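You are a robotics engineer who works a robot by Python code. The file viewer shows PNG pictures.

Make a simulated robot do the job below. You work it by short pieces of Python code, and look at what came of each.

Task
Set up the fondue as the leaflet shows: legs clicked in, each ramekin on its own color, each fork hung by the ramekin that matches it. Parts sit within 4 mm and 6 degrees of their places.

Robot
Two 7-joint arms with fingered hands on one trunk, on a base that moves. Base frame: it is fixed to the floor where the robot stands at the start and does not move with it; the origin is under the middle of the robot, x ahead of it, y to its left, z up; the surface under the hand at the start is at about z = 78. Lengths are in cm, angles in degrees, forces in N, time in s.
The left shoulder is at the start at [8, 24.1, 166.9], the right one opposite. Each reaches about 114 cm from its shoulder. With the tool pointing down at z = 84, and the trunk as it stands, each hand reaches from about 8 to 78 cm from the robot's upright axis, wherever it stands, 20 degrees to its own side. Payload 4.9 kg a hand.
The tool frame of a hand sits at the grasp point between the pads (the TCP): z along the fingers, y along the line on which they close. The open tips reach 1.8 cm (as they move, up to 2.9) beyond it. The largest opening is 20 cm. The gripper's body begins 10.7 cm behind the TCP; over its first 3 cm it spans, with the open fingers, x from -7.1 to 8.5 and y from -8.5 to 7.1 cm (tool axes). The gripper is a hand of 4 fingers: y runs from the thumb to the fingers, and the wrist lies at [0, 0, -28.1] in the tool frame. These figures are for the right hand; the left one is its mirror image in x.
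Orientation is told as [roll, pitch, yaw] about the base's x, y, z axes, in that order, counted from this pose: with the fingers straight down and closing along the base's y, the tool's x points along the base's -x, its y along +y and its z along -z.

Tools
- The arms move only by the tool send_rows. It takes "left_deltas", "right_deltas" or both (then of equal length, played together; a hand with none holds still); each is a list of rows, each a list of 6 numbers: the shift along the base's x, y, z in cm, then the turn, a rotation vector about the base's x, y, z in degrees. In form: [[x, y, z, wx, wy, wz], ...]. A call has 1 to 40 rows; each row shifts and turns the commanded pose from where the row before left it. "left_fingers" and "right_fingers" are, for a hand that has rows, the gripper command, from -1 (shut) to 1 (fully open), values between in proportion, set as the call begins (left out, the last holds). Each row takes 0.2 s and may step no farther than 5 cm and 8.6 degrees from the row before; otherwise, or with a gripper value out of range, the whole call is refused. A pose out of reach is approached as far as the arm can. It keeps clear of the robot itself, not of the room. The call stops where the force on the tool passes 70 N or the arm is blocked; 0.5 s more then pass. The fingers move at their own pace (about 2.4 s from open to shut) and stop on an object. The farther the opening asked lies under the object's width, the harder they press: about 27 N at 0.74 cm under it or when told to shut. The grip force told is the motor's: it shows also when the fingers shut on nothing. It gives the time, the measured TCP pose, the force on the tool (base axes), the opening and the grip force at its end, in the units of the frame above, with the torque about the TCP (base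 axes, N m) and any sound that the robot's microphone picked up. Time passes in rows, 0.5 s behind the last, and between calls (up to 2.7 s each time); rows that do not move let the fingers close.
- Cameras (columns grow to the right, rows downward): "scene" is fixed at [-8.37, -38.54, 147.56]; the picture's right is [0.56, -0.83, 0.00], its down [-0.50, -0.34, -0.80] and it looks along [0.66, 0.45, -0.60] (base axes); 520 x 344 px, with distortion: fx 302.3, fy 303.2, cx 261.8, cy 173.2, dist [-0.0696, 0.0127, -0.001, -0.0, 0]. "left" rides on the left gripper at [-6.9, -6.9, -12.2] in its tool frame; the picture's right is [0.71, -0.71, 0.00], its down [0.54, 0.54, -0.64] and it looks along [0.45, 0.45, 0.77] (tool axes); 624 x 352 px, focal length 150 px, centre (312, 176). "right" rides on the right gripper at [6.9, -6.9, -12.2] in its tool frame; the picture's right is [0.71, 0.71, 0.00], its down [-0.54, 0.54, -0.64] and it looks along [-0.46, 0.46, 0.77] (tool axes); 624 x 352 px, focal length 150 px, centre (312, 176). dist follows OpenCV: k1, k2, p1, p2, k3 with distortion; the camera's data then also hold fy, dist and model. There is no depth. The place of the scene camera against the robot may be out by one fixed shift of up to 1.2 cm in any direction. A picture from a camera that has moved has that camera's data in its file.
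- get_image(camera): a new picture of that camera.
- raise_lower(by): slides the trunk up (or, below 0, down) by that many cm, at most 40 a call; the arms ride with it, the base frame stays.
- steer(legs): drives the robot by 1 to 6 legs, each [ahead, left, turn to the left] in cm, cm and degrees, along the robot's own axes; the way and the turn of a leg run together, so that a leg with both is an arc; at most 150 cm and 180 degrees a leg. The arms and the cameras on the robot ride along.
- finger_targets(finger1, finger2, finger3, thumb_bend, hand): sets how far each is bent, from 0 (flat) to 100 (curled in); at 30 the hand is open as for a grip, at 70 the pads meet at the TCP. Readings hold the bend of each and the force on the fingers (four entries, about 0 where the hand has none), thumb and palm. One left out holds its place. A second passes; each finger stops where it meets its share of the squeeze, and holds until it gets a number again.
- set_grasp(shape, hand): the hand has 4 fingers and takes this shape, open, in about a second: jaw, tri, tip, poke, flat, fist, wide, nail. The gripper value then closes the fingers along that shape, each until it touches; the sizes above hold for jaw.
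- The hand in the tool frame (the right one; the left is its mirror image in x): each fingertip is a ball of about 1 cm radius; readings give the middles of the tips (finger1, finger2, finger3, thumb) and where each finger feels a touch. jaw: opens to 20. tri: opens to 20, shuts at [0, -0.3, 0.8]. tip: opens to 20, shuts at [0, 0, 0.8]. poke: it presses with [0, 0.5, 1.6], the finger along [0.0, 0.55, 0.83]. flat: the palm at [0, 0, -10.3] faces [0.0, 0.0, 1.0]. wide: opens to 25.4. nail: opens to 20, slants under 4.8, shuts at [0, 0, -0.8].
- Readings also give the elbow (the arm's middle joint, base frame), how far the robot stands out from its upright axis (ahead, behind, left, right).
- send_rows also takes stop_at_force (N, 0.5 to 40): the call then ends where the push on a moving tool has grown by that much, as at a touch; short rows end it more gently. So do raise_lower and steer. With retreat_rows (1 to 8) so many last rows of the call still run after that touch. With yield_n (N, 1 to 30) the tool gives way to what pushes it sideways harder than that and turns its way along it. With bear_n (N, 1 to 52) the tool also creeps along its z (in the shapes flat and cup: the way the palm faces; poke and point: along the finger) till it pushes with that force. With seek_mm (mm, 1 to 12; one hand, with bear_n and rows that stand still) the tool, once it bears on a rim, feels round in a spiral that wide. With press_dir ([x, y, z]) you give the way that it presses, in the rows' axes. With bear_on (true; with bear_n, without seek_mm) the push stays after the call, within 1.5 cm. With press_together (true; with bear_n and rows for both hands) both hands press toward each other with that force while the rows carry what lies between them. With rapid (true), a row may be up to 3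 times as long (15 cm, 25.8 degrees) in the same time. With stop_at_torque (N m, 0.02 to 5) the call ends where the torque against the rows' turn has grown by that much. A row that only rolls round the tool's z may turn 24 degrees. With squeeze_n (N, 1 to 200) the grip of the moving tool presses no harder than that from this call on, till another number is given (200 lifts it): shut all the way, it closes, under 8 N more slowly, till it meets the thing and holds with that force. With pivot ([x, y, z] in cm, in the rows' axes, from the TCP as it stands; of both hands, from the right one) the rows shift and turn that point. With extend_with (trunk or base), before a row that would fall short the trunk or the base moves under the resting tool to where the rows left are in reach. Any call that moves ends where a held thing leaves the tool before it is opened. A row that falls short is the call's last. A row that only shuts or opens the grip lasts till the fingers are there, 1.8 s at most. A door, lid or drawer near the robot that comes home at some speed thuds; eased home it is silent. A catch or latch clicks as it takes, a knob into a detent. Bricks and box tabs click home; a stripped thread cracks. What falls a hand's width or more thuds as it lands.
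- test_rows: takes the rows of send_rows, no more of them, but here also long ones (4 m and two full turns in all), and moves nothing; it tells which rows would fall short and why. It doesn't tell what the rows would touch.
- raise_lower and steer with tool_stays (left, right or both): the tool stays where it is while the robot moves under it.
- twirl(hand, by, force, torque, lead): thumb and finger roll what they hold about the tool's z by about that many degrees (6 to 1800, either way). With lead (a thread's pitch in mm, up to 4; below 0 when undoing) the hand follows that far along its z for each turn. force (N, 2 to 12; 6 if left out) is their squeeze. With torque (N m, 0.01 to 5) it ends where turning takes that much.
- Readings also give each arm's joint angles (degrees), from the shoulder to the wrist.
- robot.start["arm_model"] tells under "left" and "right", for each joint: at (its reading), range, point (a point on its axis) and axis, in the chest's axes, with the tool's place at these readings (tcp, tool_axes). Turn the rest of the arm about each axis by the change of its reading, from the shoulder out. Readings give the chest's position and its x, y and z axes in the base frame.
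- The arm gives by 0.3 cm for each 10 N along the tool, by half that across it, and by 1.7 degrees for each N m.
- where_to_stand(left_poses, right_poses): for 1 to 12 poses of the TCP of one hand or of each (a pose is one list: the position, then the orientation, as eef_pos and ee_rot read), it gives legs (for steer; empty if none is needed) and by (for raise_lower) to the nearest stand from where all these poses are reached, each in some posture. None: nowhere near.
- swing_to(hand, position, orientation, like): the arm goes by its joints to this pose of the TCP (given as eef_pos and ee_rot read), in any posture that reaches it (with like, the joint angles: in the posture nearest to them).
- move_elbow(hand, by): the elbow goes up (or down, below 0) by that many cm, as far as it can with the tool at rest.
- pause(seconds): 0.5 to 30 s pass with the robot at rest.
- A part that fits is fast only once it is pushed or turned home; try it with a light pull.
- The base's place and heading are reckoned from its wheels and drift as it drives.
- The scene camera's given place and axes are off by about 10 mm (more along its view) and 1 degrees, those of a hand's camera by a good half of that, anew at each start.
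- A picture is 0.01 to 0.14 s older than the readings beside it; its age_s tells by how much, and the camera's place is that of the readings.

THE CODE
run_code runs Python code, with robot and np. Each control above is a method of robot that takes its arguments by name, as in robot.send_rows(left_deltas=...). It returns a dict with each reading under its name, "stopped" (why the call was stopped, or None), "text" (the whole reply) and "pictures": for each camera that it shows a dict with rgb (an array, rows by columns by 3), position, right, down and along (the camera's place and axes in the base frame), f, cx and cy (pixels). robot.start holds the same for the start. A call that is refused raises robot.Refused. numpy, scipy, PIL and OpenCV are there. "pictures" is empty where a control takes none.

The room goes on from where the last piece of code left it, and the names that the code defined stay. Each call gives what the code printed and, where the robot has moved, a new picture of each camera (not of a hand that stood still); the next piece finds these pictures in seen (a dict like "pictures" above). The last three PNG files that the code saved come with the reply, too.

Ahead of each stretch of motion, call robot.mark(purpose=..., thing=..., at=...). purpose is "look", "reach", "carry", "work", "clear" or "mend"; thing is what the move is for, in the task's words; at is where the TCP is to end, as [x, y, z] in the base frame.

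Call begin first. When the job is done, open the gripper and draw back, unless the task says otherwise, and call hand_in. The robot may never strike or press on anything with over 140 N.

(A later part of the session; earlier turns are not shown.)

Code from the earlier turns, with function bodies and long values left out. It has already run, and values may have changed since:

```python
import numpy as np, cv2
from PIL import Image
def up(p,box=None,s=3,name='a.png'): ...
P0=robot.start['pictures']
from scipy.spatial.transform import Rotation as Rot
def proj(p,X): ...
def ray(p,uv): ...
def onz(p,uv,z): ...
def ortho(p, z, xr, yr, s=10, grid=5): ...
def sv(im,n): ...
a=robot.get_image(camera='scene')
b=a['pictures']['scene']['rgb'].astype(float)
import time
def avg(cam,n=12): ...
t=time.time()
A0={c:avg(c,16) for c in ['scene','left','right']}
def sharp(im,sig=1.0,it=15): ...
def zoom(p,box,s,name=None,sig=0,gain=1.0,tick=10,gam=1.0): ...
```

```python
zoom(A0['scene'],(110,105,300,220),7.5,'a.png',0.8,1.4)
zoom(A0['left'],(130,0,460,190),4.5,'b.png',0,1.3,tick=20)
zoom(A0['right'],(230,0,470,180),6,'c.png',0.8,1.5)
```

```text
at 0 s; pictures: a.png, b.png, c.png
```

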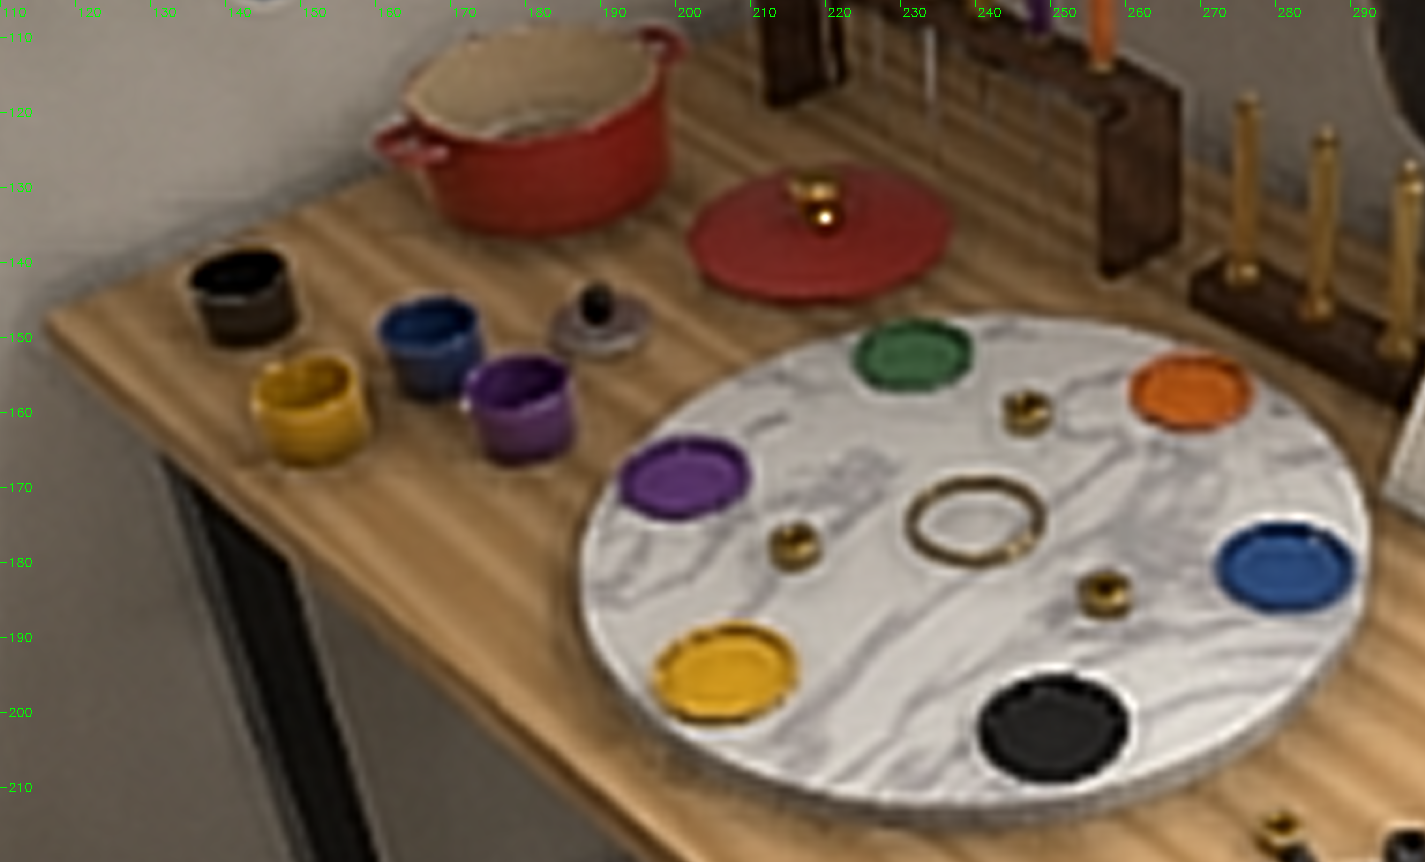

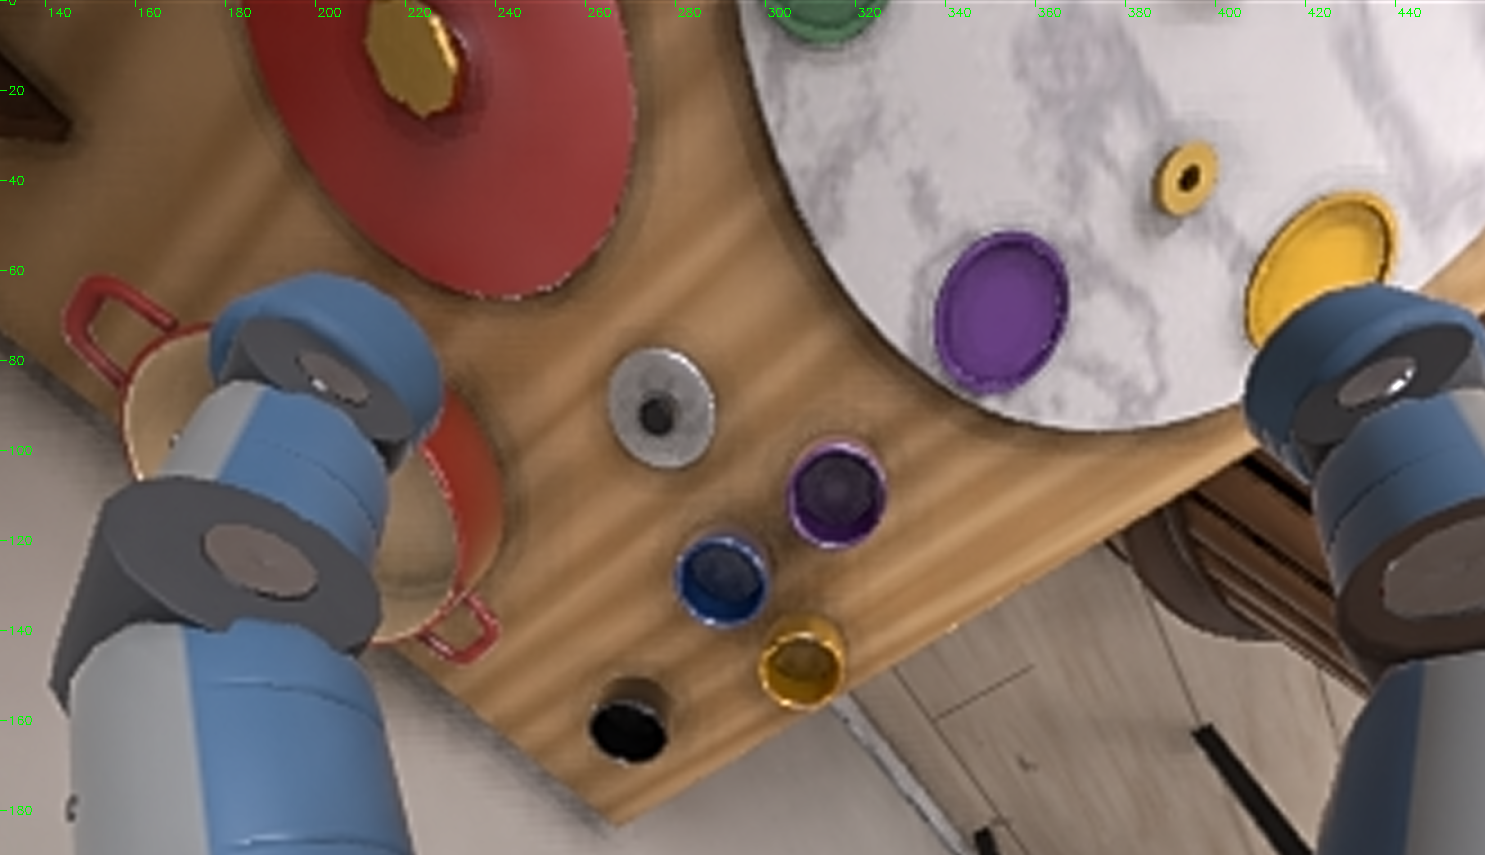

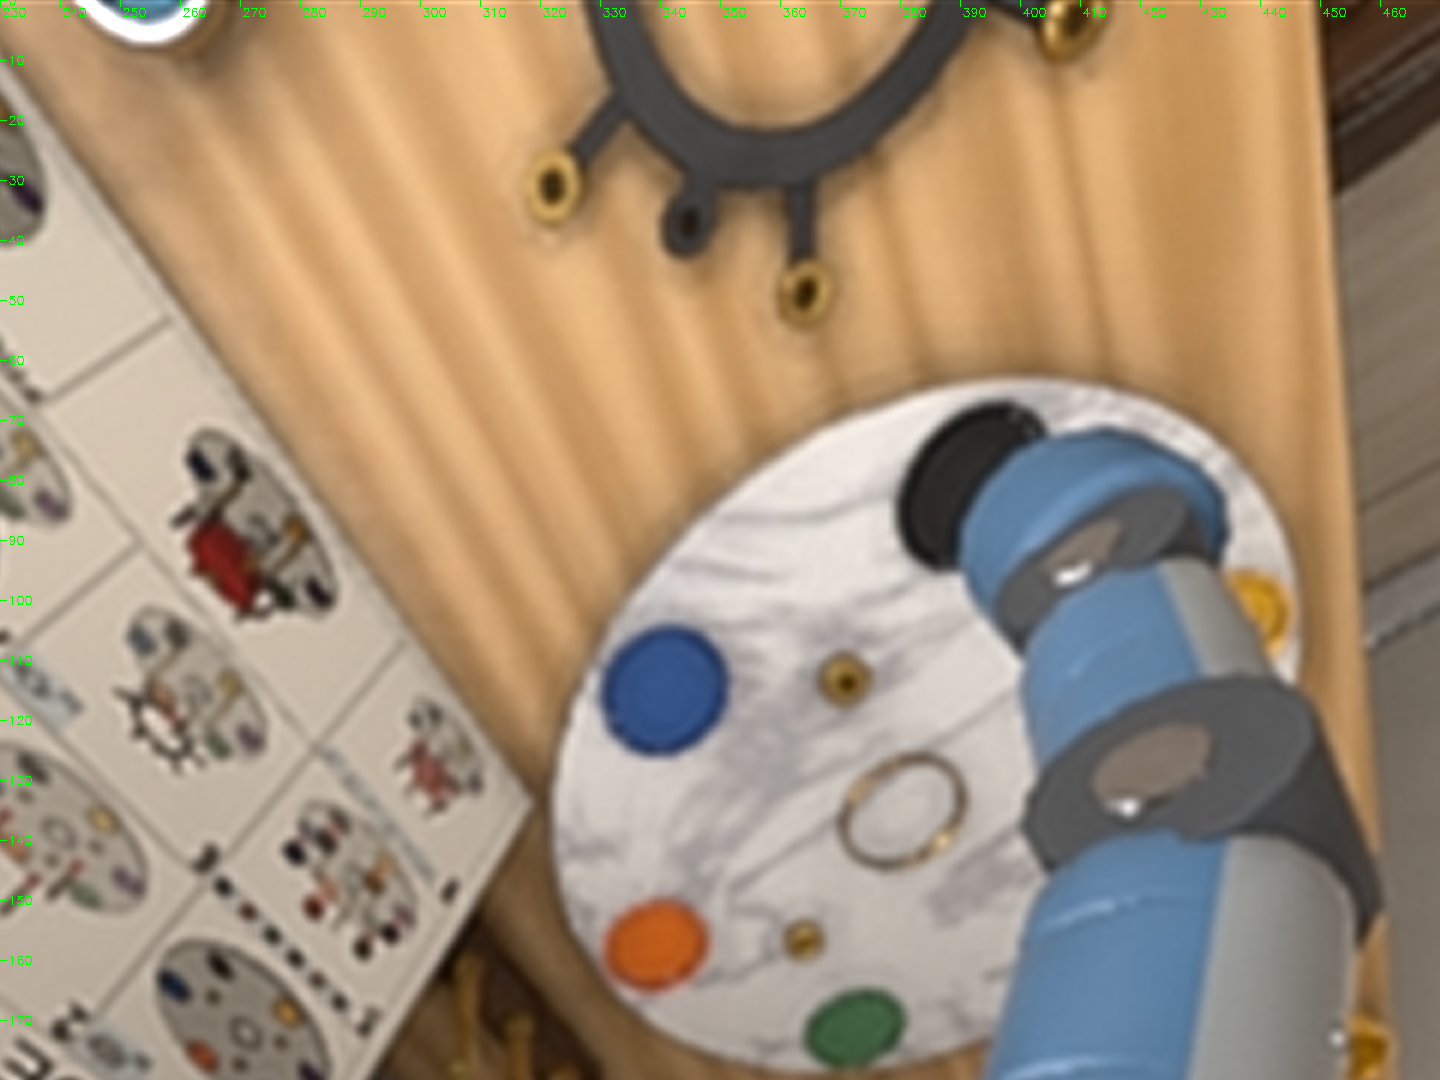

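```python
from scipy.optimize import least_squares
PIC={'s0':('scene',A0['scene']),'l0':('left',A0['left']),'r0':('right',A0['right'])}
OBS=[]
def add(pid,d,box=(0,0),s=1,sig=0.5):
    for n,uv in d.items():
        OBS[:]=[o for o in OBS if not(o[0]==pid and o[1]==n)]
        OBS.append((pid,n,np.array([box[0]+uv[0]/s,box[1]+uv[1]/s]),sig))
add('s0',dict(Dg=(913,355),Do=(1190,393),Db=(1285,567),Dk=(1053,728),Dy=(726,674),Dp=(685,477),C=(976,521),SA=(796,536),SB=(1105,586),SC=(1027,404),corner=(48,320),capk=(596,293),lidk=(815,187),Rp=(520,383),Rb=(430,321),Ry=(306,381),Rk=(240,273)),(110,105),7.5)
add('l0',dict(Dp=(1002,312),SA=(1189,178),corner=(617,827),capk=(656,417),lidk=(412,52),Rp=(837,497),Rb=(722,581),Ry=(801,668),Rk=(628,728)),(130,0),4.5)
add('r0',dict(Db=(664,690),Do=(656,945),Dg=(855,1027),C=(902,811),SB=(847,682),SC=(804,943),E1=(552,186),E2=(805,292),G1=(689,223),leafL=(535,803)),(230,0),6)
add('r0',dict(lidk=(838,650),L3t=(241,460),L2t=(329,548),L1t=(407,628),L2c=(326,370),L1c=(396,448),Fot=(556,880),Fpt=(613,930),Fyt=(662,975),Foc=(531,730),Fpc=(585,781)),(280,130),9,0.8)
add('s0',dict(L1t=(1136,385),L2t=(1231,427),L3t=(1333,468),L1c=(1131,597),L2c=(1220,640),Fot=(962,205),Fpt=(884,173),Fyt=(811,143),Foc=(962,348),Fpc=(887,316)),(150,75),9,0.7)
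add('s0',dict(E1=(204,939),G1=(65,938),leafL=(38,566)),(290,100),8)
add('s0',dict(E2=(1278,826)),(110,105),7.5)
CAL={c:np.zeros(6) for c in ['scene','left','right']}
def corr(cam,p,c=None):
    c=CAL[cam] if c is None else c
    B=np.stack([p['right'],p['down'],p['along']],1)
    U,_,Vt=np.linalg.svd(B); B=U@Vt
    B2=B@Rot.from_rotvec(np.radians(c[3:6])).as_matrix()
    q=dict(p); q['position']=p['position']+B@c[:3]; q['right'],q['down'],q['along']=B2.T
    return q
def tri(lst):
    A=np.zeros((3,3));b=np.zeros(3)
    for p,uv in lst:
        d=ray(p,uv); M=np.eye(3)-np.outer(d,d); A+=M; b+=M@p['position']
    return np.linalg.solve(A+1e-6*np.eye(3),b)
PT={}
def BA(extra=None,verbose=True):
    names=sorted({o[1] for o in OBS}); ix={n:i for i,n in enumerate(names)}
    X0=[]
    for n in names:
        l=[(corr(*PIC[o[0]]),o[2]) for o in OBS if o[1]==n]
        X0.append(PT[n] if n in PT else (tri(l) if len(l)>1 else onz(l[0][0],l[0][1],80)))
    cams=['scene','left','right']
    x0=np.r_[np.concatenate([CAL[c] for c in cams]),np.ravel(X0)]
    def res(x,parts=False):
        cal={c:x[6*i:6*i+6] for i,c in enumerate(cams)}; X=x[18:].reshape(-1,3)
        Q={k:corr(v[0],v[1],cal[v[0]]) for k,v in PIC.items()}
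        r=[(proj(Q[o[0]],X[ix[o[1]]])-o[2])/o[3] for o in OBS]
        if parts: return r
        r=list(np.ravel(r))
        r+=list(cal['scene']/[0.9,0.9,1.2,0.7,0.7,0.7])+list(cal['left']/[.35,.35,.45,.4,.4,.4])+list(cal['right']/[.35,.35,.45,.4,.4,.4])
        D={n:X[ix[n]] for n in names}
        r+=list((X[:,2]-85)/50)
        if extra: r+=list(extra(D))
        return np.array(r)
    s=least_squares(res,x0,loss='soft_l1',f_scale=2)
    for i,c in enumerate(cams): CAL[c]=s.x[6*i:6*i+6]
    cov=np.linalg.pinv(s.jac.T@s.jac); sd=np.sqrt(np.diag(cov))
    for n in names: PT[n]=s.x[18:].reshape(-1,3)[ix[n]]
    if verbose:
        print('cost',s.cost,len(OBS))
        for i,c in enumerate(cams): print(c,CAL[c].round(2),sd[6*i:6*i+6].round(2))
        for n in names: print(n,PT[n].round(2),sd[18:].reshape(-1,3)[ix[n]].round(2))
        for o,r in zip(OBS,res(s.x,True)):
            if np.abs(r).max()>2: print('  big',o[0],o[1],(r*o[3]).round(1))
def ex(D):
    r=[]
    ds=['Do','Dg','Dp','Dy','Dk','Db']; P=np.array([D[d] for d in ds]); c=P.mean(0)
    r+=list((P[:,2]-c[2])/0.03)
    z=(P[:,0]-c[0])+1j*(P[:,1]-c[1]); w=np.exp(1j*np.radians(60*np.arange(6))); a=(z/w).mean()
    e=z-a*w; r+=list(e.real/0.05)+list(e.imag/0.05)
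    r+=list((D['C'][:2]-c[:2])/0.05)
    P=np.array([D[d] for d in ['SC','SA','SB']]); r+=list((P[:,2]-P[:,2].mean())/0.03)
    z=(P[:,0]-c[0])+1j*(P[:,1]-c[1]); w=np.exp(1j*np.radians(30+120*np.arange(3)))*a/abs(a); b=(z/w).mean().real
    e=z-b*w; r+=list(e.real/0.03)+list(e.imag/0.03)
    for g in [['Rp','Rb','Ry','Rk'],['L1t','L2t','L3t'],['L1c','L2c'],['Fot','Fpt','Fyt'],['Foc','Fpc'],['E1','E2']]:
        zz=np.array([D[k][2] for k in g]); r+=list((zz-zz.mean())/0.05)
    for a_,b_ in [('L1t','L1c'),('L2t','L2c'),('Fot','Foc'),('Fpt','Fpc')]: r+=list((D[a_]-D[b_])[:2]/0.2)
    return r
BA(ex)
```

```text
cost 10.61936521133451 61
scene [ 0.29  0.49  1.58 -0.46 -0.43  0.27] [0.58 0.64 1.02 0.3  0.3  0.29]
left [-0.22 -0.15  0.13  0.23  0.02 -0.12] [0.35 0.32 0.38 0.37 0.35 0.33]
right [ 0.12 -0.01 -0.85  0.04  0.06  0.05] [0.32 0.31 0.46 0.31 0.32 0.31]
C [59.33 17.06 79.83] [0.35 0.36 0.6 ]
Db [64.51  2.9  79.77] [0.36 0.36 0.58]
Dg [69.   28.63 79.77] [0.38 0.42 0.58]
Dk [49.66  5.5  79.77] [0.38 0.35 0.58]
Do [74.18 14.47 79.77] [0.39 0.37 0.58]
Dp [54.16 31.21 79.77] [0.37 0.42 0.58]
Dy [44.48 19.66 79.77] [0.4  0.37 0.58]
E1 [ 56.12 -14.58  78.6 ] [0.39 0.45 0.6 ]
E2 [50.98 -5.08 78.6 ] [0.4  0.39 0.6 ]
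Foc [87.42 29.03 88.88] [0.66 0.66 0.69]
Fot [87.43 29.01 96.15] [0.66 0.66 0.6 ]
Fpc [88.16 33.94 88.88] [0.68 0.71 0.69]
Fpt [88.18 33.93 96.15] [0.67 0.71 0.6 ]
Fyt [89.07 38.79 96.15] [0.74 0.82 0.6 ]
G1 [ 53.09 -10.09  78.73] [0.39 0.42 0.62]
L1c [85.32 18.28 80.06] [0.61 0.53 0.77]
L1t [85.35 18.25 90.83] [0.6  0.53 0.64]
L2c [84.39 12.87 80.06] [0.59 0.49 0.77]
L2t [84.41 12.85 90.83] [0.59 0.49 0.64]
L3t [83.59  7.44 90.83] [0.6  0.47 0.64]
Rb [55.4  50.86 81.34] [0.4  0.58 0.6 ]
Rk [53.12 63.77 81.33] [0.44 0.74 0.61]
Rp [54.01 42.61 81.34] [0.39 0.5  0.6 ]
Ry [47.92 51.79 81.34] [0.44 0.59 0.6 ]
SA [52.61 22.68 80.74] [0.37 0.38 0.57]
SB [57.83  8.44 80.74] [0.35 0.35 0.57]
SC [67.56 20.07 80.74] [0.37 0.38 0.57]
capk [63.44 46.78 80.37] [0.39 0.55 0.67]
corner [47.06 75.52 77.52] [0.5  0.95 0.75]
leafL [73.57  2.83 78.59] [0.47 0.43 0.75]
lidk [77.79 42.88 81.53] [0.48 0.51 0.69]
at 0 s; pictures: none, as the robot has not moved
```

```python
S=corr('scene',A0['scene']); R0=corr('right',A0['right']); L0=corr('left',A0['left'])
for n,uv in dict(backR=(430,197),frontR=(337,332),back1=(150+1075/9,75+455/9),back2=(150+1400/9,75+585/9),leftedge=(150+460/9,75+330/9),leafR=(290+890/8,100+1022/8),rackfootF=(150+965/9,75+603/9),rackfootB=(150+1055/9,75+560/9)).items():
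    print(n,onz(S,uv,77.7).round(1))
zoom(A0['right'],(150,130,400,290),6,'a.png',0.8,2.0)
zoom(A0['scene'],(200,0,520,230),4.5,'b.png',0.8,1.4)
lp=[[87.4,29,94,0,0,-144],[91.5,53.5,94,0,0,-144],[91.5,53.5,108,0,0,-144],[83.6,7.4,88,0,0,-144],[75,61,84,0,0,-90],[53,64,80,0,0,-90],[48,52,80,0,0,-90],[44.5,19.6,82,0,0,-90],[64.5,3,82,0,0,-90],[59,17,115,0,0,-90]]
rp=[[35,-30,80,0,0,90],[62,-29,80,0,0,90],[46,-14,79,0,0,90],[69,28.6,82,0,0,90],[74,14.5,82,0,0,90],[59,17,100,0,0,90]]
r=robot.where_to_stand(left_poses=lp,right_poses=rp); print(r['text'])
```

```text
backR [ 87.2 -43.1  77.7]
frontR [ 27.4 -34.3  77.7]
back1 [99.  30.2 77.7]
back2 [96.7 10.  77.7]
leftedge [92.3 67.7 77.7]
leafR [ 67.4 -38.2  77.7]
rackfootF [83.8 26.6 77.7]
rackfootB [89.5 25.2 77.7]
legs: [[22.5, 22.5, 0.0], [0.0, 0.0, -15.0]]
by: -20.0
at 0 s; pictures: scene, a.png, b.png
```

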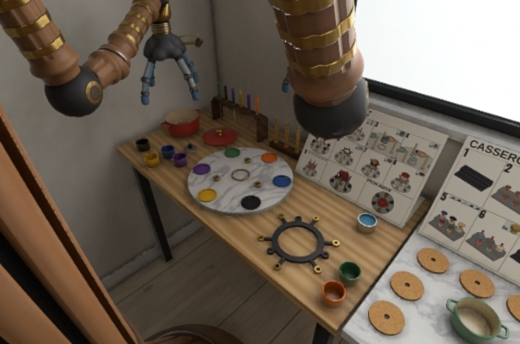

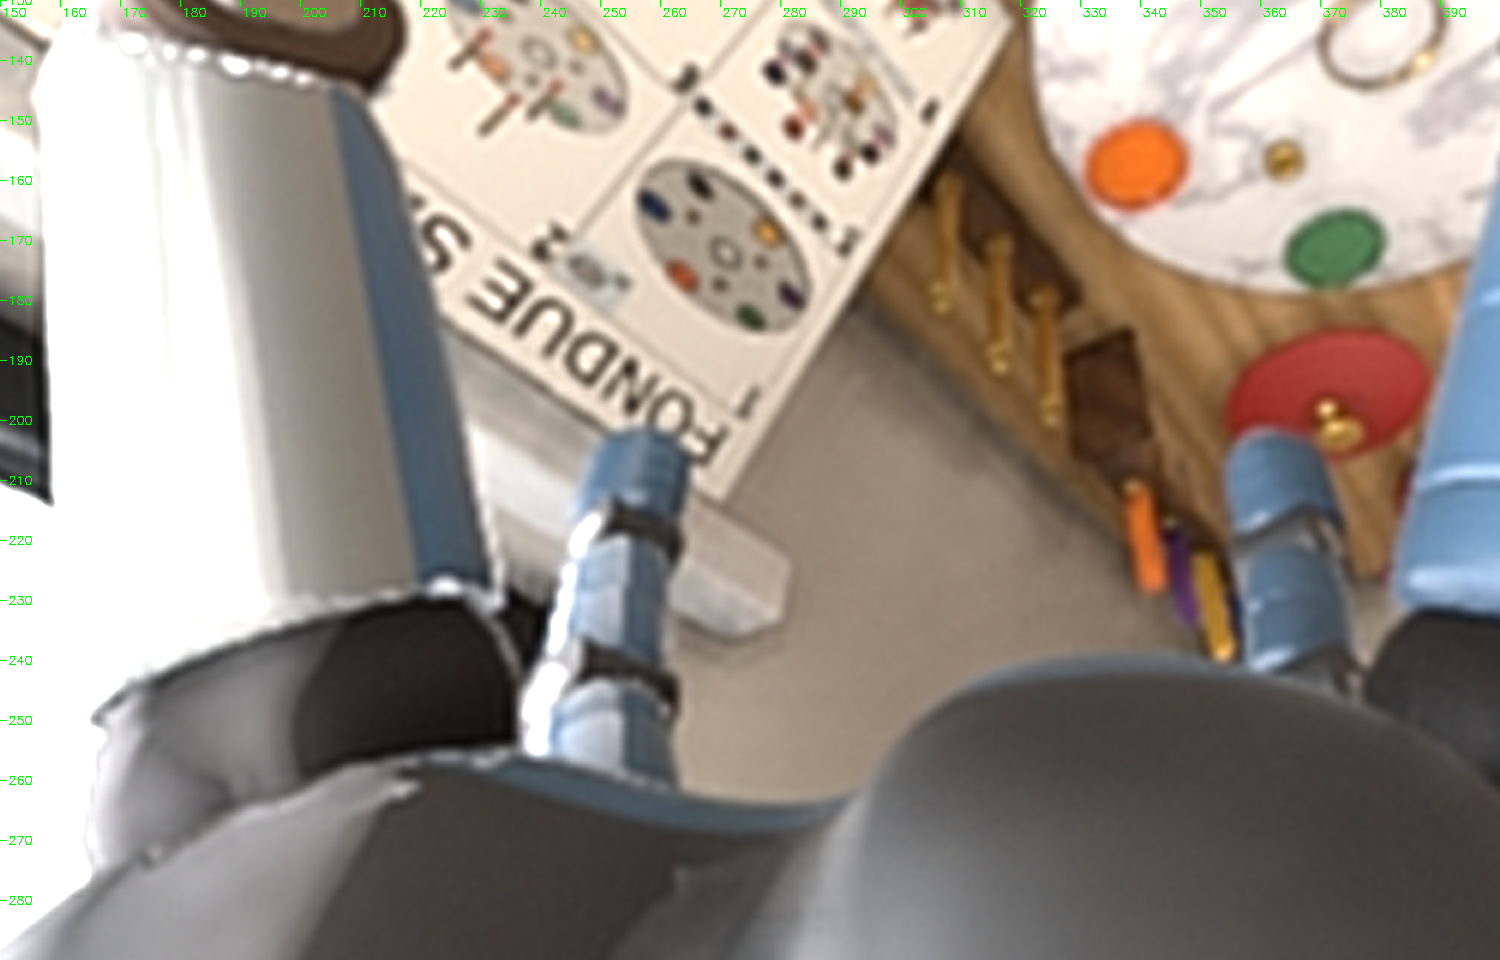

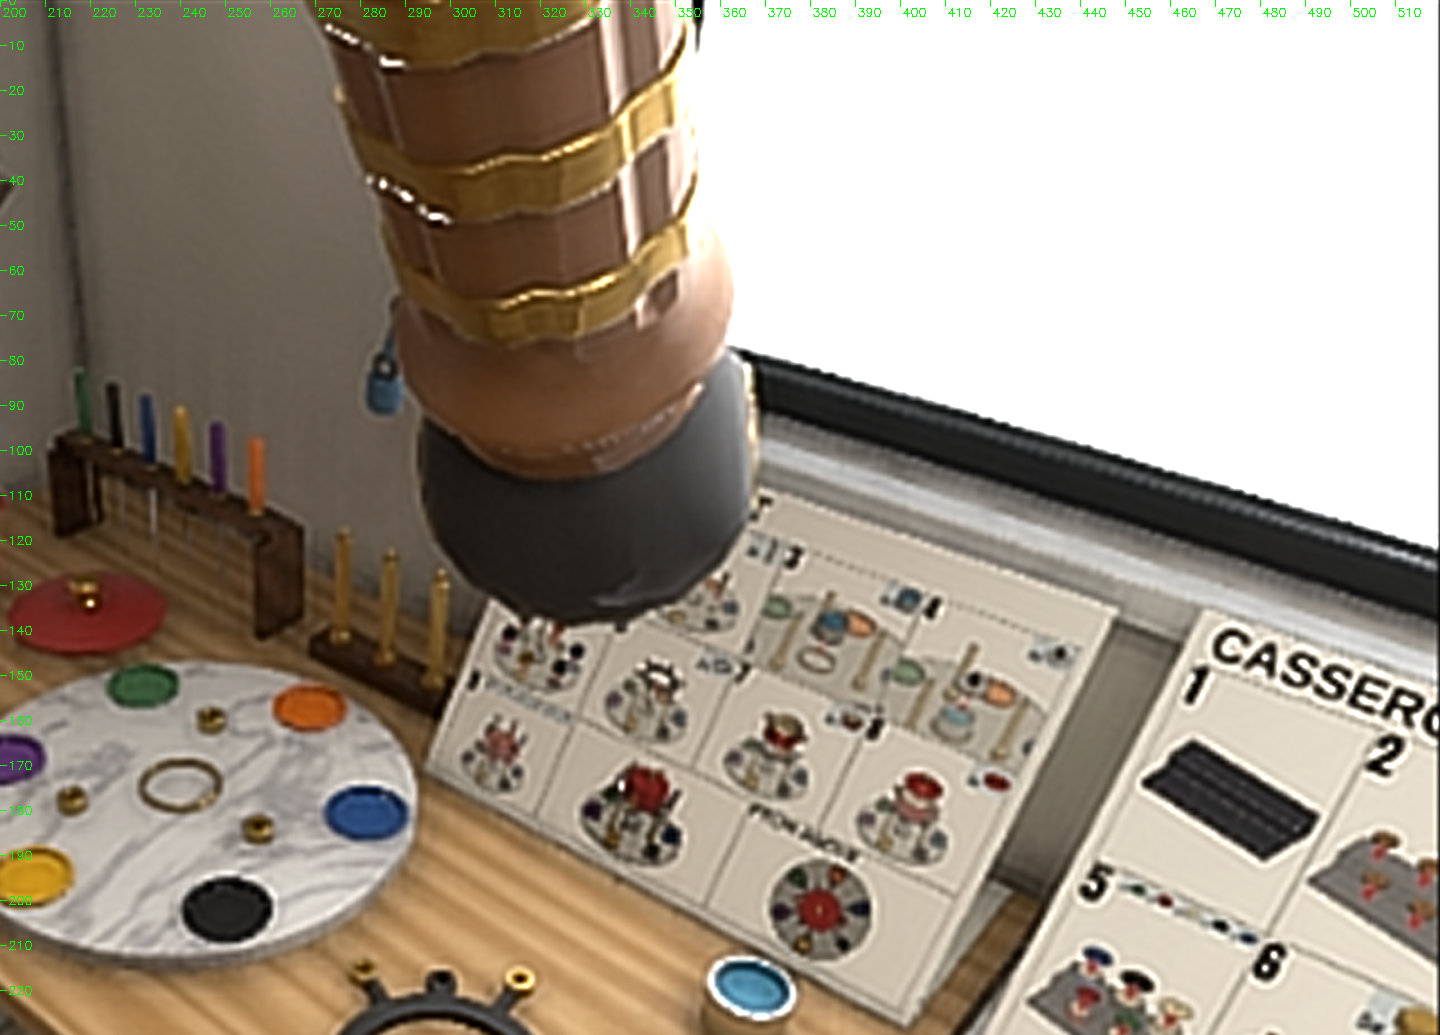

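```python
TH=np.radians(-8.6); U=np.array([np.cos(TH),np.sin(TH),0]); V=np.array([-np.sin(TH),np.cos(TH),0])
def onplane(p,uv,n,d):
    r=ray(p,uv); return p['position']+r*(d-p['position']@n)/(r@n)
def uvz(X): return np.array([X@U,X@V,X[2]]).round(1)
print('leaf TL',uvz(onplane(R0,(270.3,213.3),V,13.8)),'TR',uvz(onplane(S,(448.9,135.1),V,-27.7)))
for uv in [(282,225),(280,233),(272,237)]:
    print('sill',[uvz(onplane(R0,uv,U,d)) for d in (88,91,94)])
AM=robot.start['arm_model']
R0T=np.diag([-1.,1,-1])
def Rtool(rpy): return Rot.from_euler('xyz',rpy,degrees=True).as_matrix()@R0T
def rpy_of(R): return Rot.from_matrix(R@R0T.T).as_euler('xyz',degrees=True)
def fk(hand,q):
    m=AM[hand]; R=np.eye(3); t=np.zeros(3); pts=[]; axs=[]
    for i in range(7):
        a=np.array(m['axis'][i]); a=a/np.linalg.norm(a); p=np.array(m['point'][i])
        pts.append(R@p+t); axs.append(R@a)
        Ri=Rot.from_rotvec(a*np.radians(q[i]-m['at'][i])).as_matrix()
        t=R@(p-Ri@p)+t; R=R@Ri
    return R@np.array(m['tcp'])+t, R@np.array(m['tool_axes']).T, np.array(pts), np.array(axs)
def ik(hand,pos,R,base,cz,q0=None):
    # base=(x,y,heading)
    Rb=Rot.from_euler('z',base[2],degrees=True).as_matrix(); c=np.array([base[0],base[1],cz])+Rb@[0.57,0,0]
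    p=Rb.T@(np.array(pos)-c); Rr=Rb.T@R
    rg=np.array(AM[hand]['range']); q0=np.array(AM[hand]['at'] if q0 is None else q0); q0=np.clip(q0,rg[:,0]+.1,rg[:,1]-.1)
    def f(q):
        a,b,_,_=fk(hand,q); return np.r_[a-p,Rot.from_matrix(b@Rr.T).as_rotvec()*30,(q-q0)*0.001]
    s=least_squares(f,q0,bounds=(rg[:,0],rg[:,1]))
    return s.x,np.linalg.norm(s.fun[:6]),Rb@fk(hand,s.x)[2][3]+c
LP=[[87.4,29,94,0,0,-144],[91.5,53.5,94,0,0,-144],[91.5,53.5,108,0,0,-144],[83.6,7.4,89,0,0,-144],[75,61,84,0,0,-90],[53,64,80,0,0,-90],[48,52,80,0,0,-90],[44.5,19.6,82,0,0,-90],[64.5,3,82,0,0,-90],[59,17,108,0,0,-90],[50,19,112,0,0,-144],[52,9,112,0,0,-144]]
RP=[[35,-30,80,0,0,90],[35,-30,92,0,0,90],[62,-29,80,0,0,90],[46,-14,79,0,0,90],[69,28.6,82,0,0,90],[74,14.5,82,0,0,90],[59,17,100,0,0,90]]
for base,cz in [((14,15,-8.6),167),((14,15,-8.6),160),((16,15,-8.6),163),((16,20,-8.6),167),((16,15,0),165)]:
    print(base,cz)
    for h,PP in (('left',LP),('right',RP)):
        out=[]
        for P in PP:
            q,e,el=ik(h,P[:3],Rtool(P[3:]),base,cz); out.append('%.1f(e%d,w%d)'%(e,q[3],q[5]))
        print('  ',h,' '.join(out))
```

```text
leaf TL [ 87.6  13.8 103.9] TR [ 92.  -27.7 101.6]
sill [array([ 88. ,  18.4, 104.6]), array([ 91. ,  21. , 102.2]), array([94. , 23.7, 99.8])]
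sill [array([ 88. ,  18.2, 106.9]), array([ 91. ,  20.8, 104.8]), array([ 94. ,  23.4, 102.6])]
sill [array([ 88. ,  16.1, 108.8]), array([ 91. ,  18.5, 106.9]), array([ 94. ,  20.8, 105. ])]
(14, 15, -8.6) 167
   left 0.0(e64,w-87) 0.0(e49,w-81) 0.0(e71,w-102) 0.0(e46,w-76) 0.0(e62,w-77) 0.0(e82,w-75) 0.0(e93,w-71) 0.0(e98,w-75) 0.0(e64,w-75) 0.0(e120,w-114) 0.0(e134,w-114) 0.0(e124,w-114)
   right 1.0(e93,w-54) 0.1(e114,w-61) 0.0(e68,w-65) 0.0(e91,w-71) 0.0(e26,w-60) 0.0(e41,w-66) 0.0(e98,w-102)
(14, 15, -8.6) 160
   left 0.0(e75,w-97) 0.0(e62,w-92) 0.0(e77,w-110) 0.0(e60,w-87) 0.0(e75,w-88) 0.0(e94,w-85) 0.0(e105,w-80) 0.0(e109,w-84) 0.0(e77,w-86) 0.0(e126,w-114) 0.0(e140,w-114) 0.0(e130,w-114)
   right 0.7(e105,w-59) 0.0(e124,w-60) 0.0(e81,w-71) 0.0(e103,w-80) 0.0(e51,w-75) 0.0(e59,w-78) 0.0(e105,w-111)
(16, 15, -8.6) 163
   left 0.0(e75,w-94) 0.0(e62,w-90) 0.0(e79,w-108) 0.0(e60,w-84) 0.0(e74,w-84) 0.0(e91,w-80) 0.0(e102,w-75) 0.0(e105,w-80) 0.0(e74,w-82) 0.0(e126,w-114) 0.0(e140,w-114) 0.0(e129,w-114)
   right 2.2(e100,w-57) 0.7(e120,w-62) 0.0(e79,w-65) 0.0(e99,w-76) 0.0(e48,w-72) 0.0(e57,w-75) 0.0(e105,w-108)
(16, 20, -8.6) 167
   left 0.0(e67,w-88) 0.0(e58,w-85) 0.0(e78,w-104) 0.0(e43,w-74) 0.0(e70,w-79) 0.0(e87,w-74) 0.0(e97,w-70) 0.0(e95,w-76) 0.0(e59,w-74) 0.0(e118,w-114) 0.0(e132,w-114) 0.0(e121,w-114)
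   right 0.7(e91,w-49) 0.1(e111,w-55) 0.0(e67,w-60) 0.0(e91,w-52) 0.0(e46,w-68) 0.0(e52,w-70) 0.0(e104,w-103)
(16, 15, 0) 165
   left 0.0(e64,w-88) 0.0(e50,w-83) 0.0(e70,w-103) 0.0(e44,w-76) 0.0(e65,w-80) 0.0(e85,w-78) 0.0(e97,w-75) 0.0(e99,w-78) 0.0(e64,w-77) 0.0(e119,w-114) 0.0(e134,w-114) 0.0(e123,w-114)
   right 6.1(e94,w-55) 5.2(e115,w-60) 0.0(e79,w-58) 0.0(e99,w-71) 0.0(e53,w-72) 0.0(e61,w-75) 0.0(e108,w-106)
at 0 s; pictures: none, as the robot has not moved
```

```python
n=np.cross(ray(S,(5,120)),ray(S,(125,310))); n/=np.linalg.norm(n)
print('column radius',[abs((np.array([0,0,z])-S['position'])@n).round(1) for z in (78,100,120)], n.round(2))
LAST=dict(robot.start)
LOG=[]
def upd(r):
    for k,v in r.items():
        if k not in('pictures',): LAST[k]=v
    LOG.append({k:v for k,v in r.items() if k!='pictures'})
    return r
def pose(h): return np.array(LAST[h+'_eef_pos'],float),Rtool(LAST[h+'_ee_rot'])
def show(r,hs=('left','right')):
    print('t',r.get('t'),'stopped:',r.get('stopped'))
    for h in hs:
        print(h,r[h+'_eef_pos'],r[h+'_ee_rot'],'F',r[h+'_contact_force'],'T',r[h+'_torque'],'w',r[h+'_gripper_width'],'g',r[h+'_grip_force'])
        print('   bend',r[h+'_bend'],'ff',r[h+'_finger forces'],'tips',r[h+'_fingertips'],'q',r[h+'_joint angles'],'el',r[h+'_elbow'])
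    known={'stopped','text','pictures','t','trunk travel left (down, up)','robot x, y, heading','stands out','chest position','chest axes'}
    std=['_eef_pos','_ee_rot','_contact_force','_torque','_gripper_width','_grip_force','_shape','_bend','_finger forces','_fingertips','_joint angles','_elbow']
    known|={h+s for h in('left','right') for s in std}
    for l in r['text'].split('\n'):
        if l.split(':')[0] not in known: print('  >',l)
def plan(p0,R0_,wps,vmax=4.0,wmax=7.5,acc=1.3,rad=4.0,vend=None,rotspan=(0,1)):
    # wps: list of positions, last may be (pos,R); corners are rounded; rotation spread over rotspan of the way
    P=[np.array(p0,float)]+[np.array(w,float) for w in wps[0]]; R1=wps[1] if wps[1] is not None else R0_
    pts=[P[0]]
    for i in range(1,len(P)-1):
        a=P[i-1]-P[i]; b=P[i+1]-P[i]; la,lb=np.linalg.norm(a),np.linalg.norm(b)
        rr=rad[i-1] if hasattr(rad,'__len__') else rad
        r=min(rr,la*(0.5 if i>1 else 0.9),lb*(0.5 if i<len(P)-2 else 0.9))
        A=P[i]+a/la*r; B=P[i]+b/lb*r
        for t in np.linspace(0,1,12): pts.append((1-t)**2*A+2*t*(1-t)*P[i]+t*t*B)
    pts.append(P[-1]); pts=np.array(pts)
    s=np.r_[0,np.cumsum(np.linalg.norm(np.diff(pts,axis=0),axis=1))]; L=max(s[-1],1e-6)
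    rv=Rot.from_matrix(R1@R0_.T).as_rotvec(); ang=np.degrees(np.linalg.norm(rv))
    v=vmax
    if ang>1e-3: v=min(v,wmax*L*(rotspan[1]-rotspan[0])/ang)
    a=acc*v/vmax
    g=np.linspace(0,L,600); vv=np.minimum(v,np.minimum(np.sqrt(2*a*g+1e-12),np.sqrt(2*a*(L-g)+1e-12)))
    tt=np.r_[0,np.cumsum(np.diff(g)/((vv[1:]+vv[:-1])/2))]
    N=max(1,int(np.ceil(tt[-1]))); si=np.interp(np.linspace(0,tt[-1],N+1),tt,g)
    X=np.stack([np.interp(si,s,pts[:,k]) for k in range(3)],1)
    f=np.clip((si/L-rotspan[0])/(rotspan[1]-rotspan[0]),0,1)
    return np.c_[np.diff(X,axis=0),np.diff(f)[:,None]*np.degrees(rv)]
def rows_to(h,pts,rpy=None,**k):
    p,R=pose(h); R1=None if rpy is None else (Rtool(rpy) if np.ndim(rpy)==1 else rpy)
    return plan(p,R,(pts,R1),**k)
def send(h,rows,fing=None,quiet=False,**k):
    a={h+'_deltas':np.asarray(rows,float).round(4).tolist()}
    if fing is not None: a[h+'_fingers']=float(fing)
    r=upd(robot.send_rows(**a,**k))
    if not quiet: show(r,(h,))
    return r
def test(h,rows): print(len(rows),robot.test_rows(**{h+'_deltas':np.asarray(rows,float).round(4).tolist()})['text'])
def op(w): return w/10-1
rows=rows_to('right',[[49,-34,106]],[0,0,0]); test('right',rows)
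zoom(A0['scene'],(250,195,390,320),10,'a.png',0.8,1.3)
```

```text
column radius [np.float64(1.9), np.float64(1.2), np.float64(0.5)] [-0.98  0.18 -0.03]
12 every row is in reach
right fingertips at the last pose, as now bent (base frame): [[38.0, -34.1, 105.3], [48.9, -23.2, 105.3], [59.8, -34.1, 105.3], [48.9, -45.1, 105.3]]
at 0 s; pictures: scene, a.png
```

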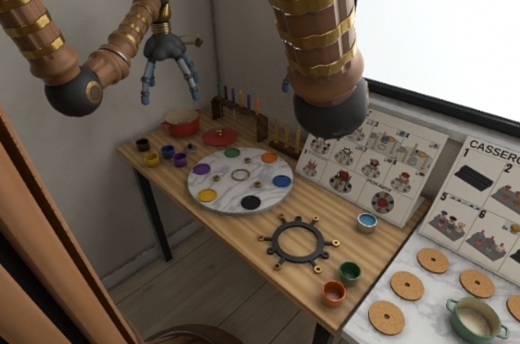

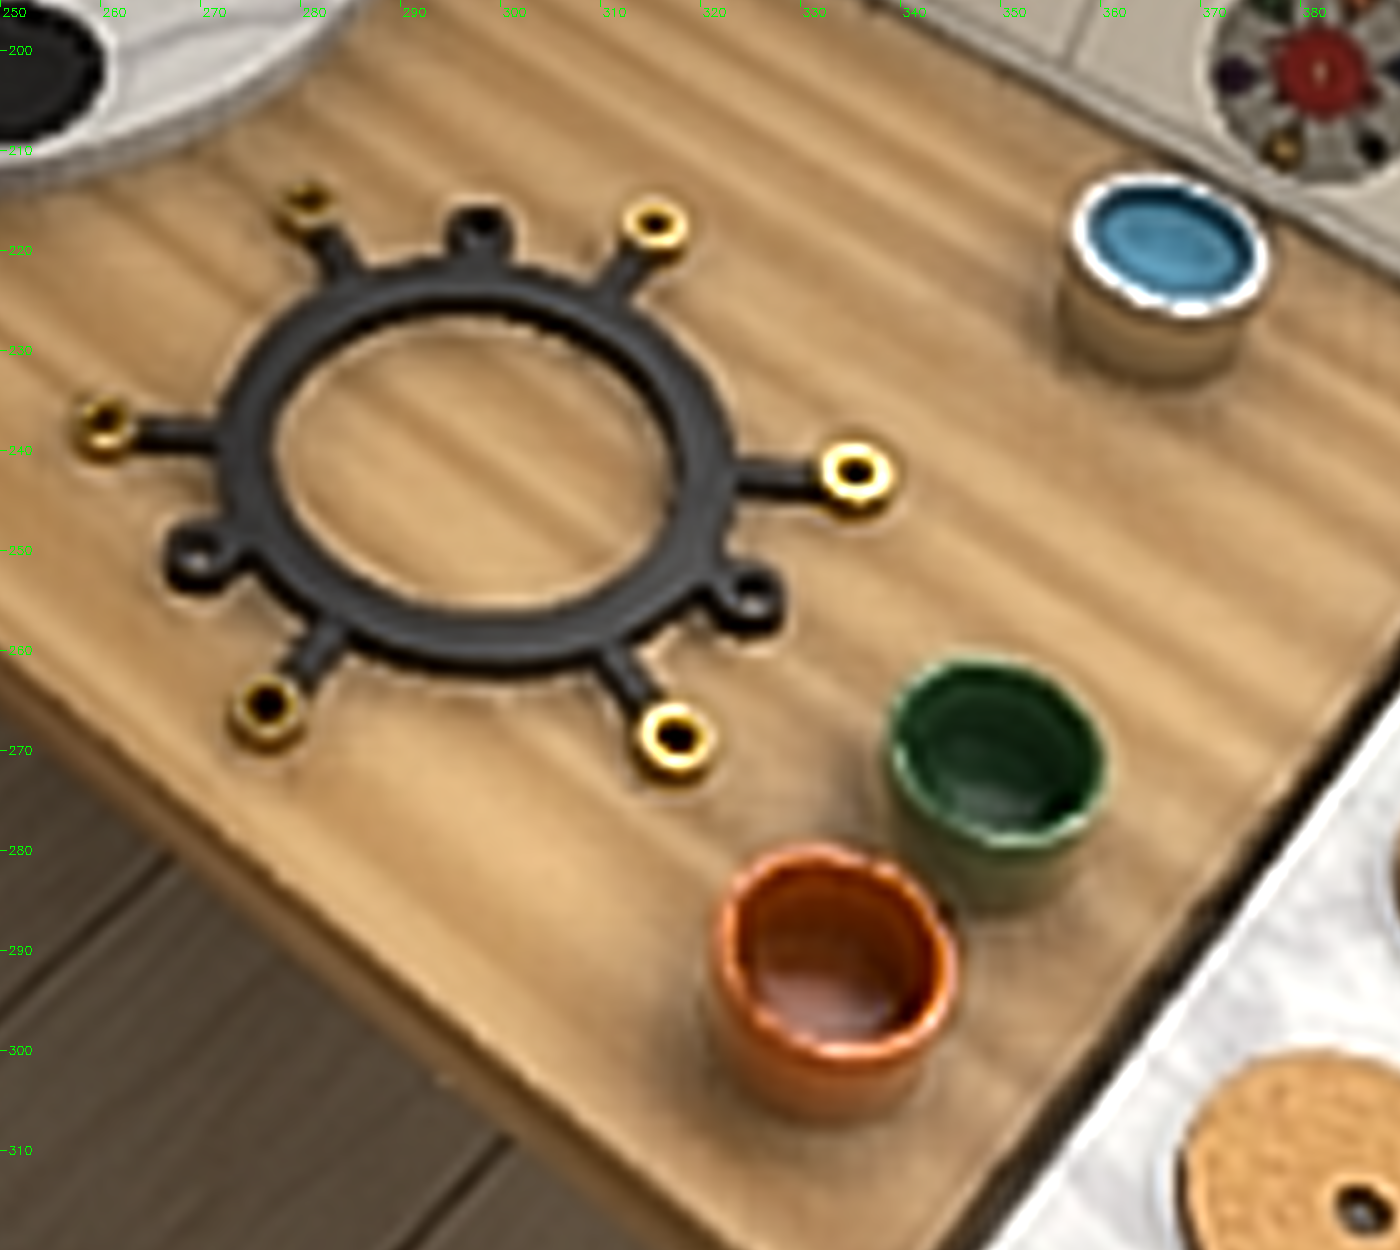

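```python
robot.mark(purpose='reach',thing='burner',at=[49,-34,106])
r=send('right',rows,op(9))
A1={c:avg(c,8) for c in ['scene','right']}
zoom(A1['right'],(0,0,624,352),2.5,'a.png',0.8,1.4,tick=20)
zoom(A1['scene'],(180,60,460,240),5.5,'b.png',0.8,1.4)
```

```text
t 3.5 stopped: None
right [48.91, -34.07, 105.99] [0.0, 0.1, 0.0] F [0.2, 0.1, 0.2] T [0.01, -0.04, 0.02] w 8.89 g 0.0
   bend [52.0, 52.0, 52.0, 53.0] ff [0.0, 0.0, 0.0, 0.1, 0.0, 0.0] tips [[5.4, -0.03, 0.77], [0.03, 5.42, 0.82], [-5.52, 0.03, 0.69], [0.0, -5.44, 0.89]] q [52.7, -3.3, -37.4, 115.5, -2.3, -112.7, -106.3] el [10.39, -23.15, 121.7]
  > right joints allow a turn about the tool's z of: [280.0, -60.0]
at 4 s; pictures: scene, right, a.png, b.png
```

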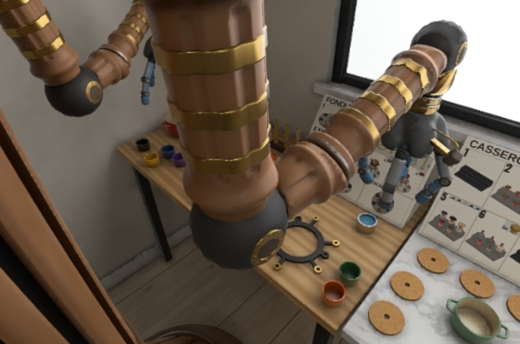

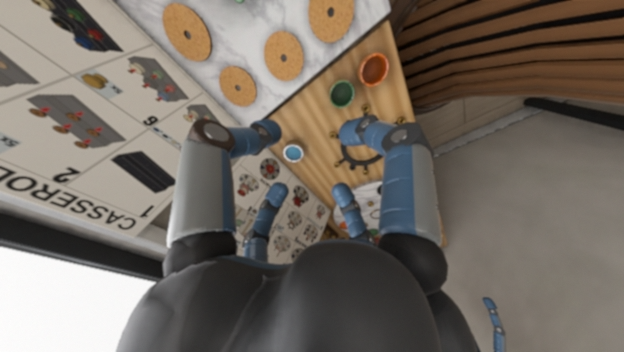

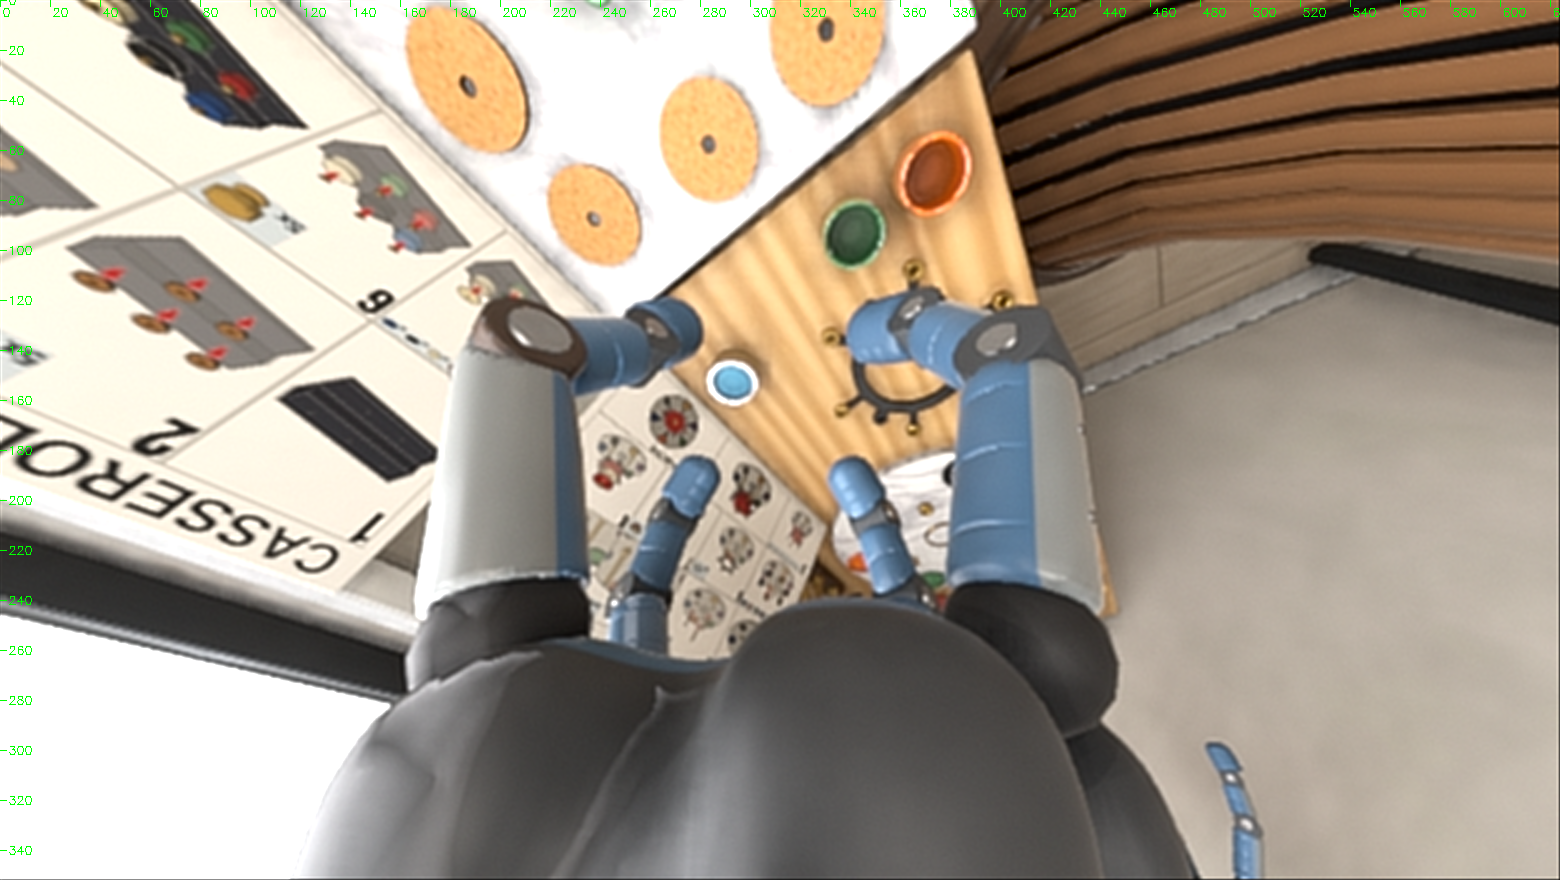

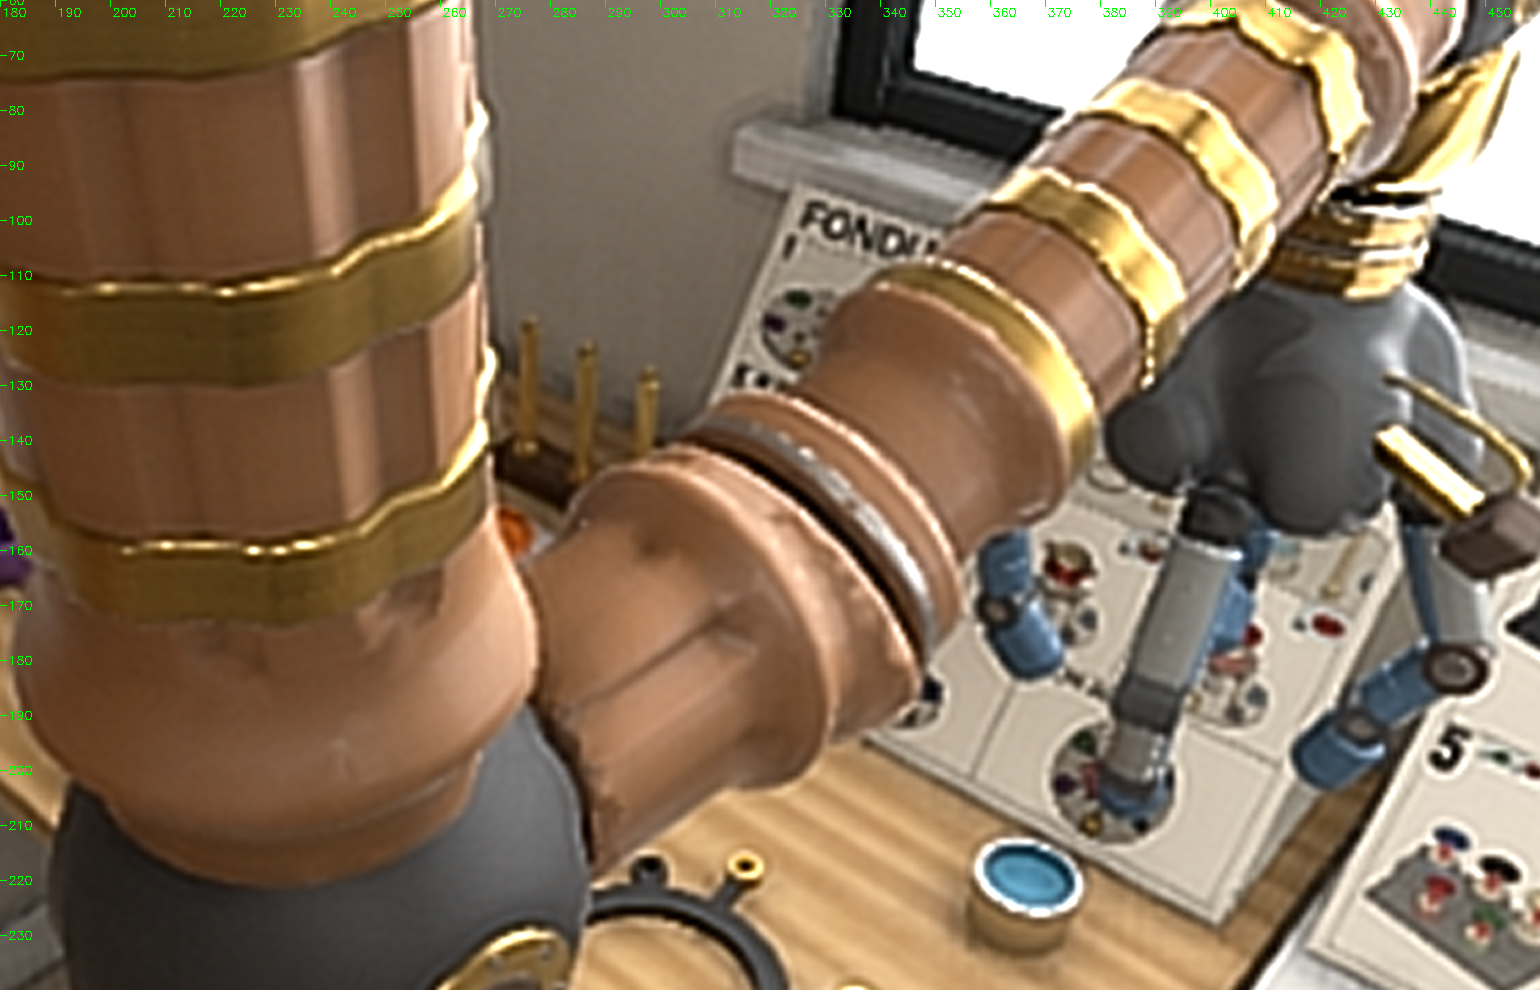

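```python
zoom(A1['right'],(170,0,420,240),5,'a.png',0.8,1.15)
zoom(A0['scene'],(330,230,520,344),7,'b.png',0.8,1.15)
```

```text
at 4 s; pictures: a.png, b.png
```

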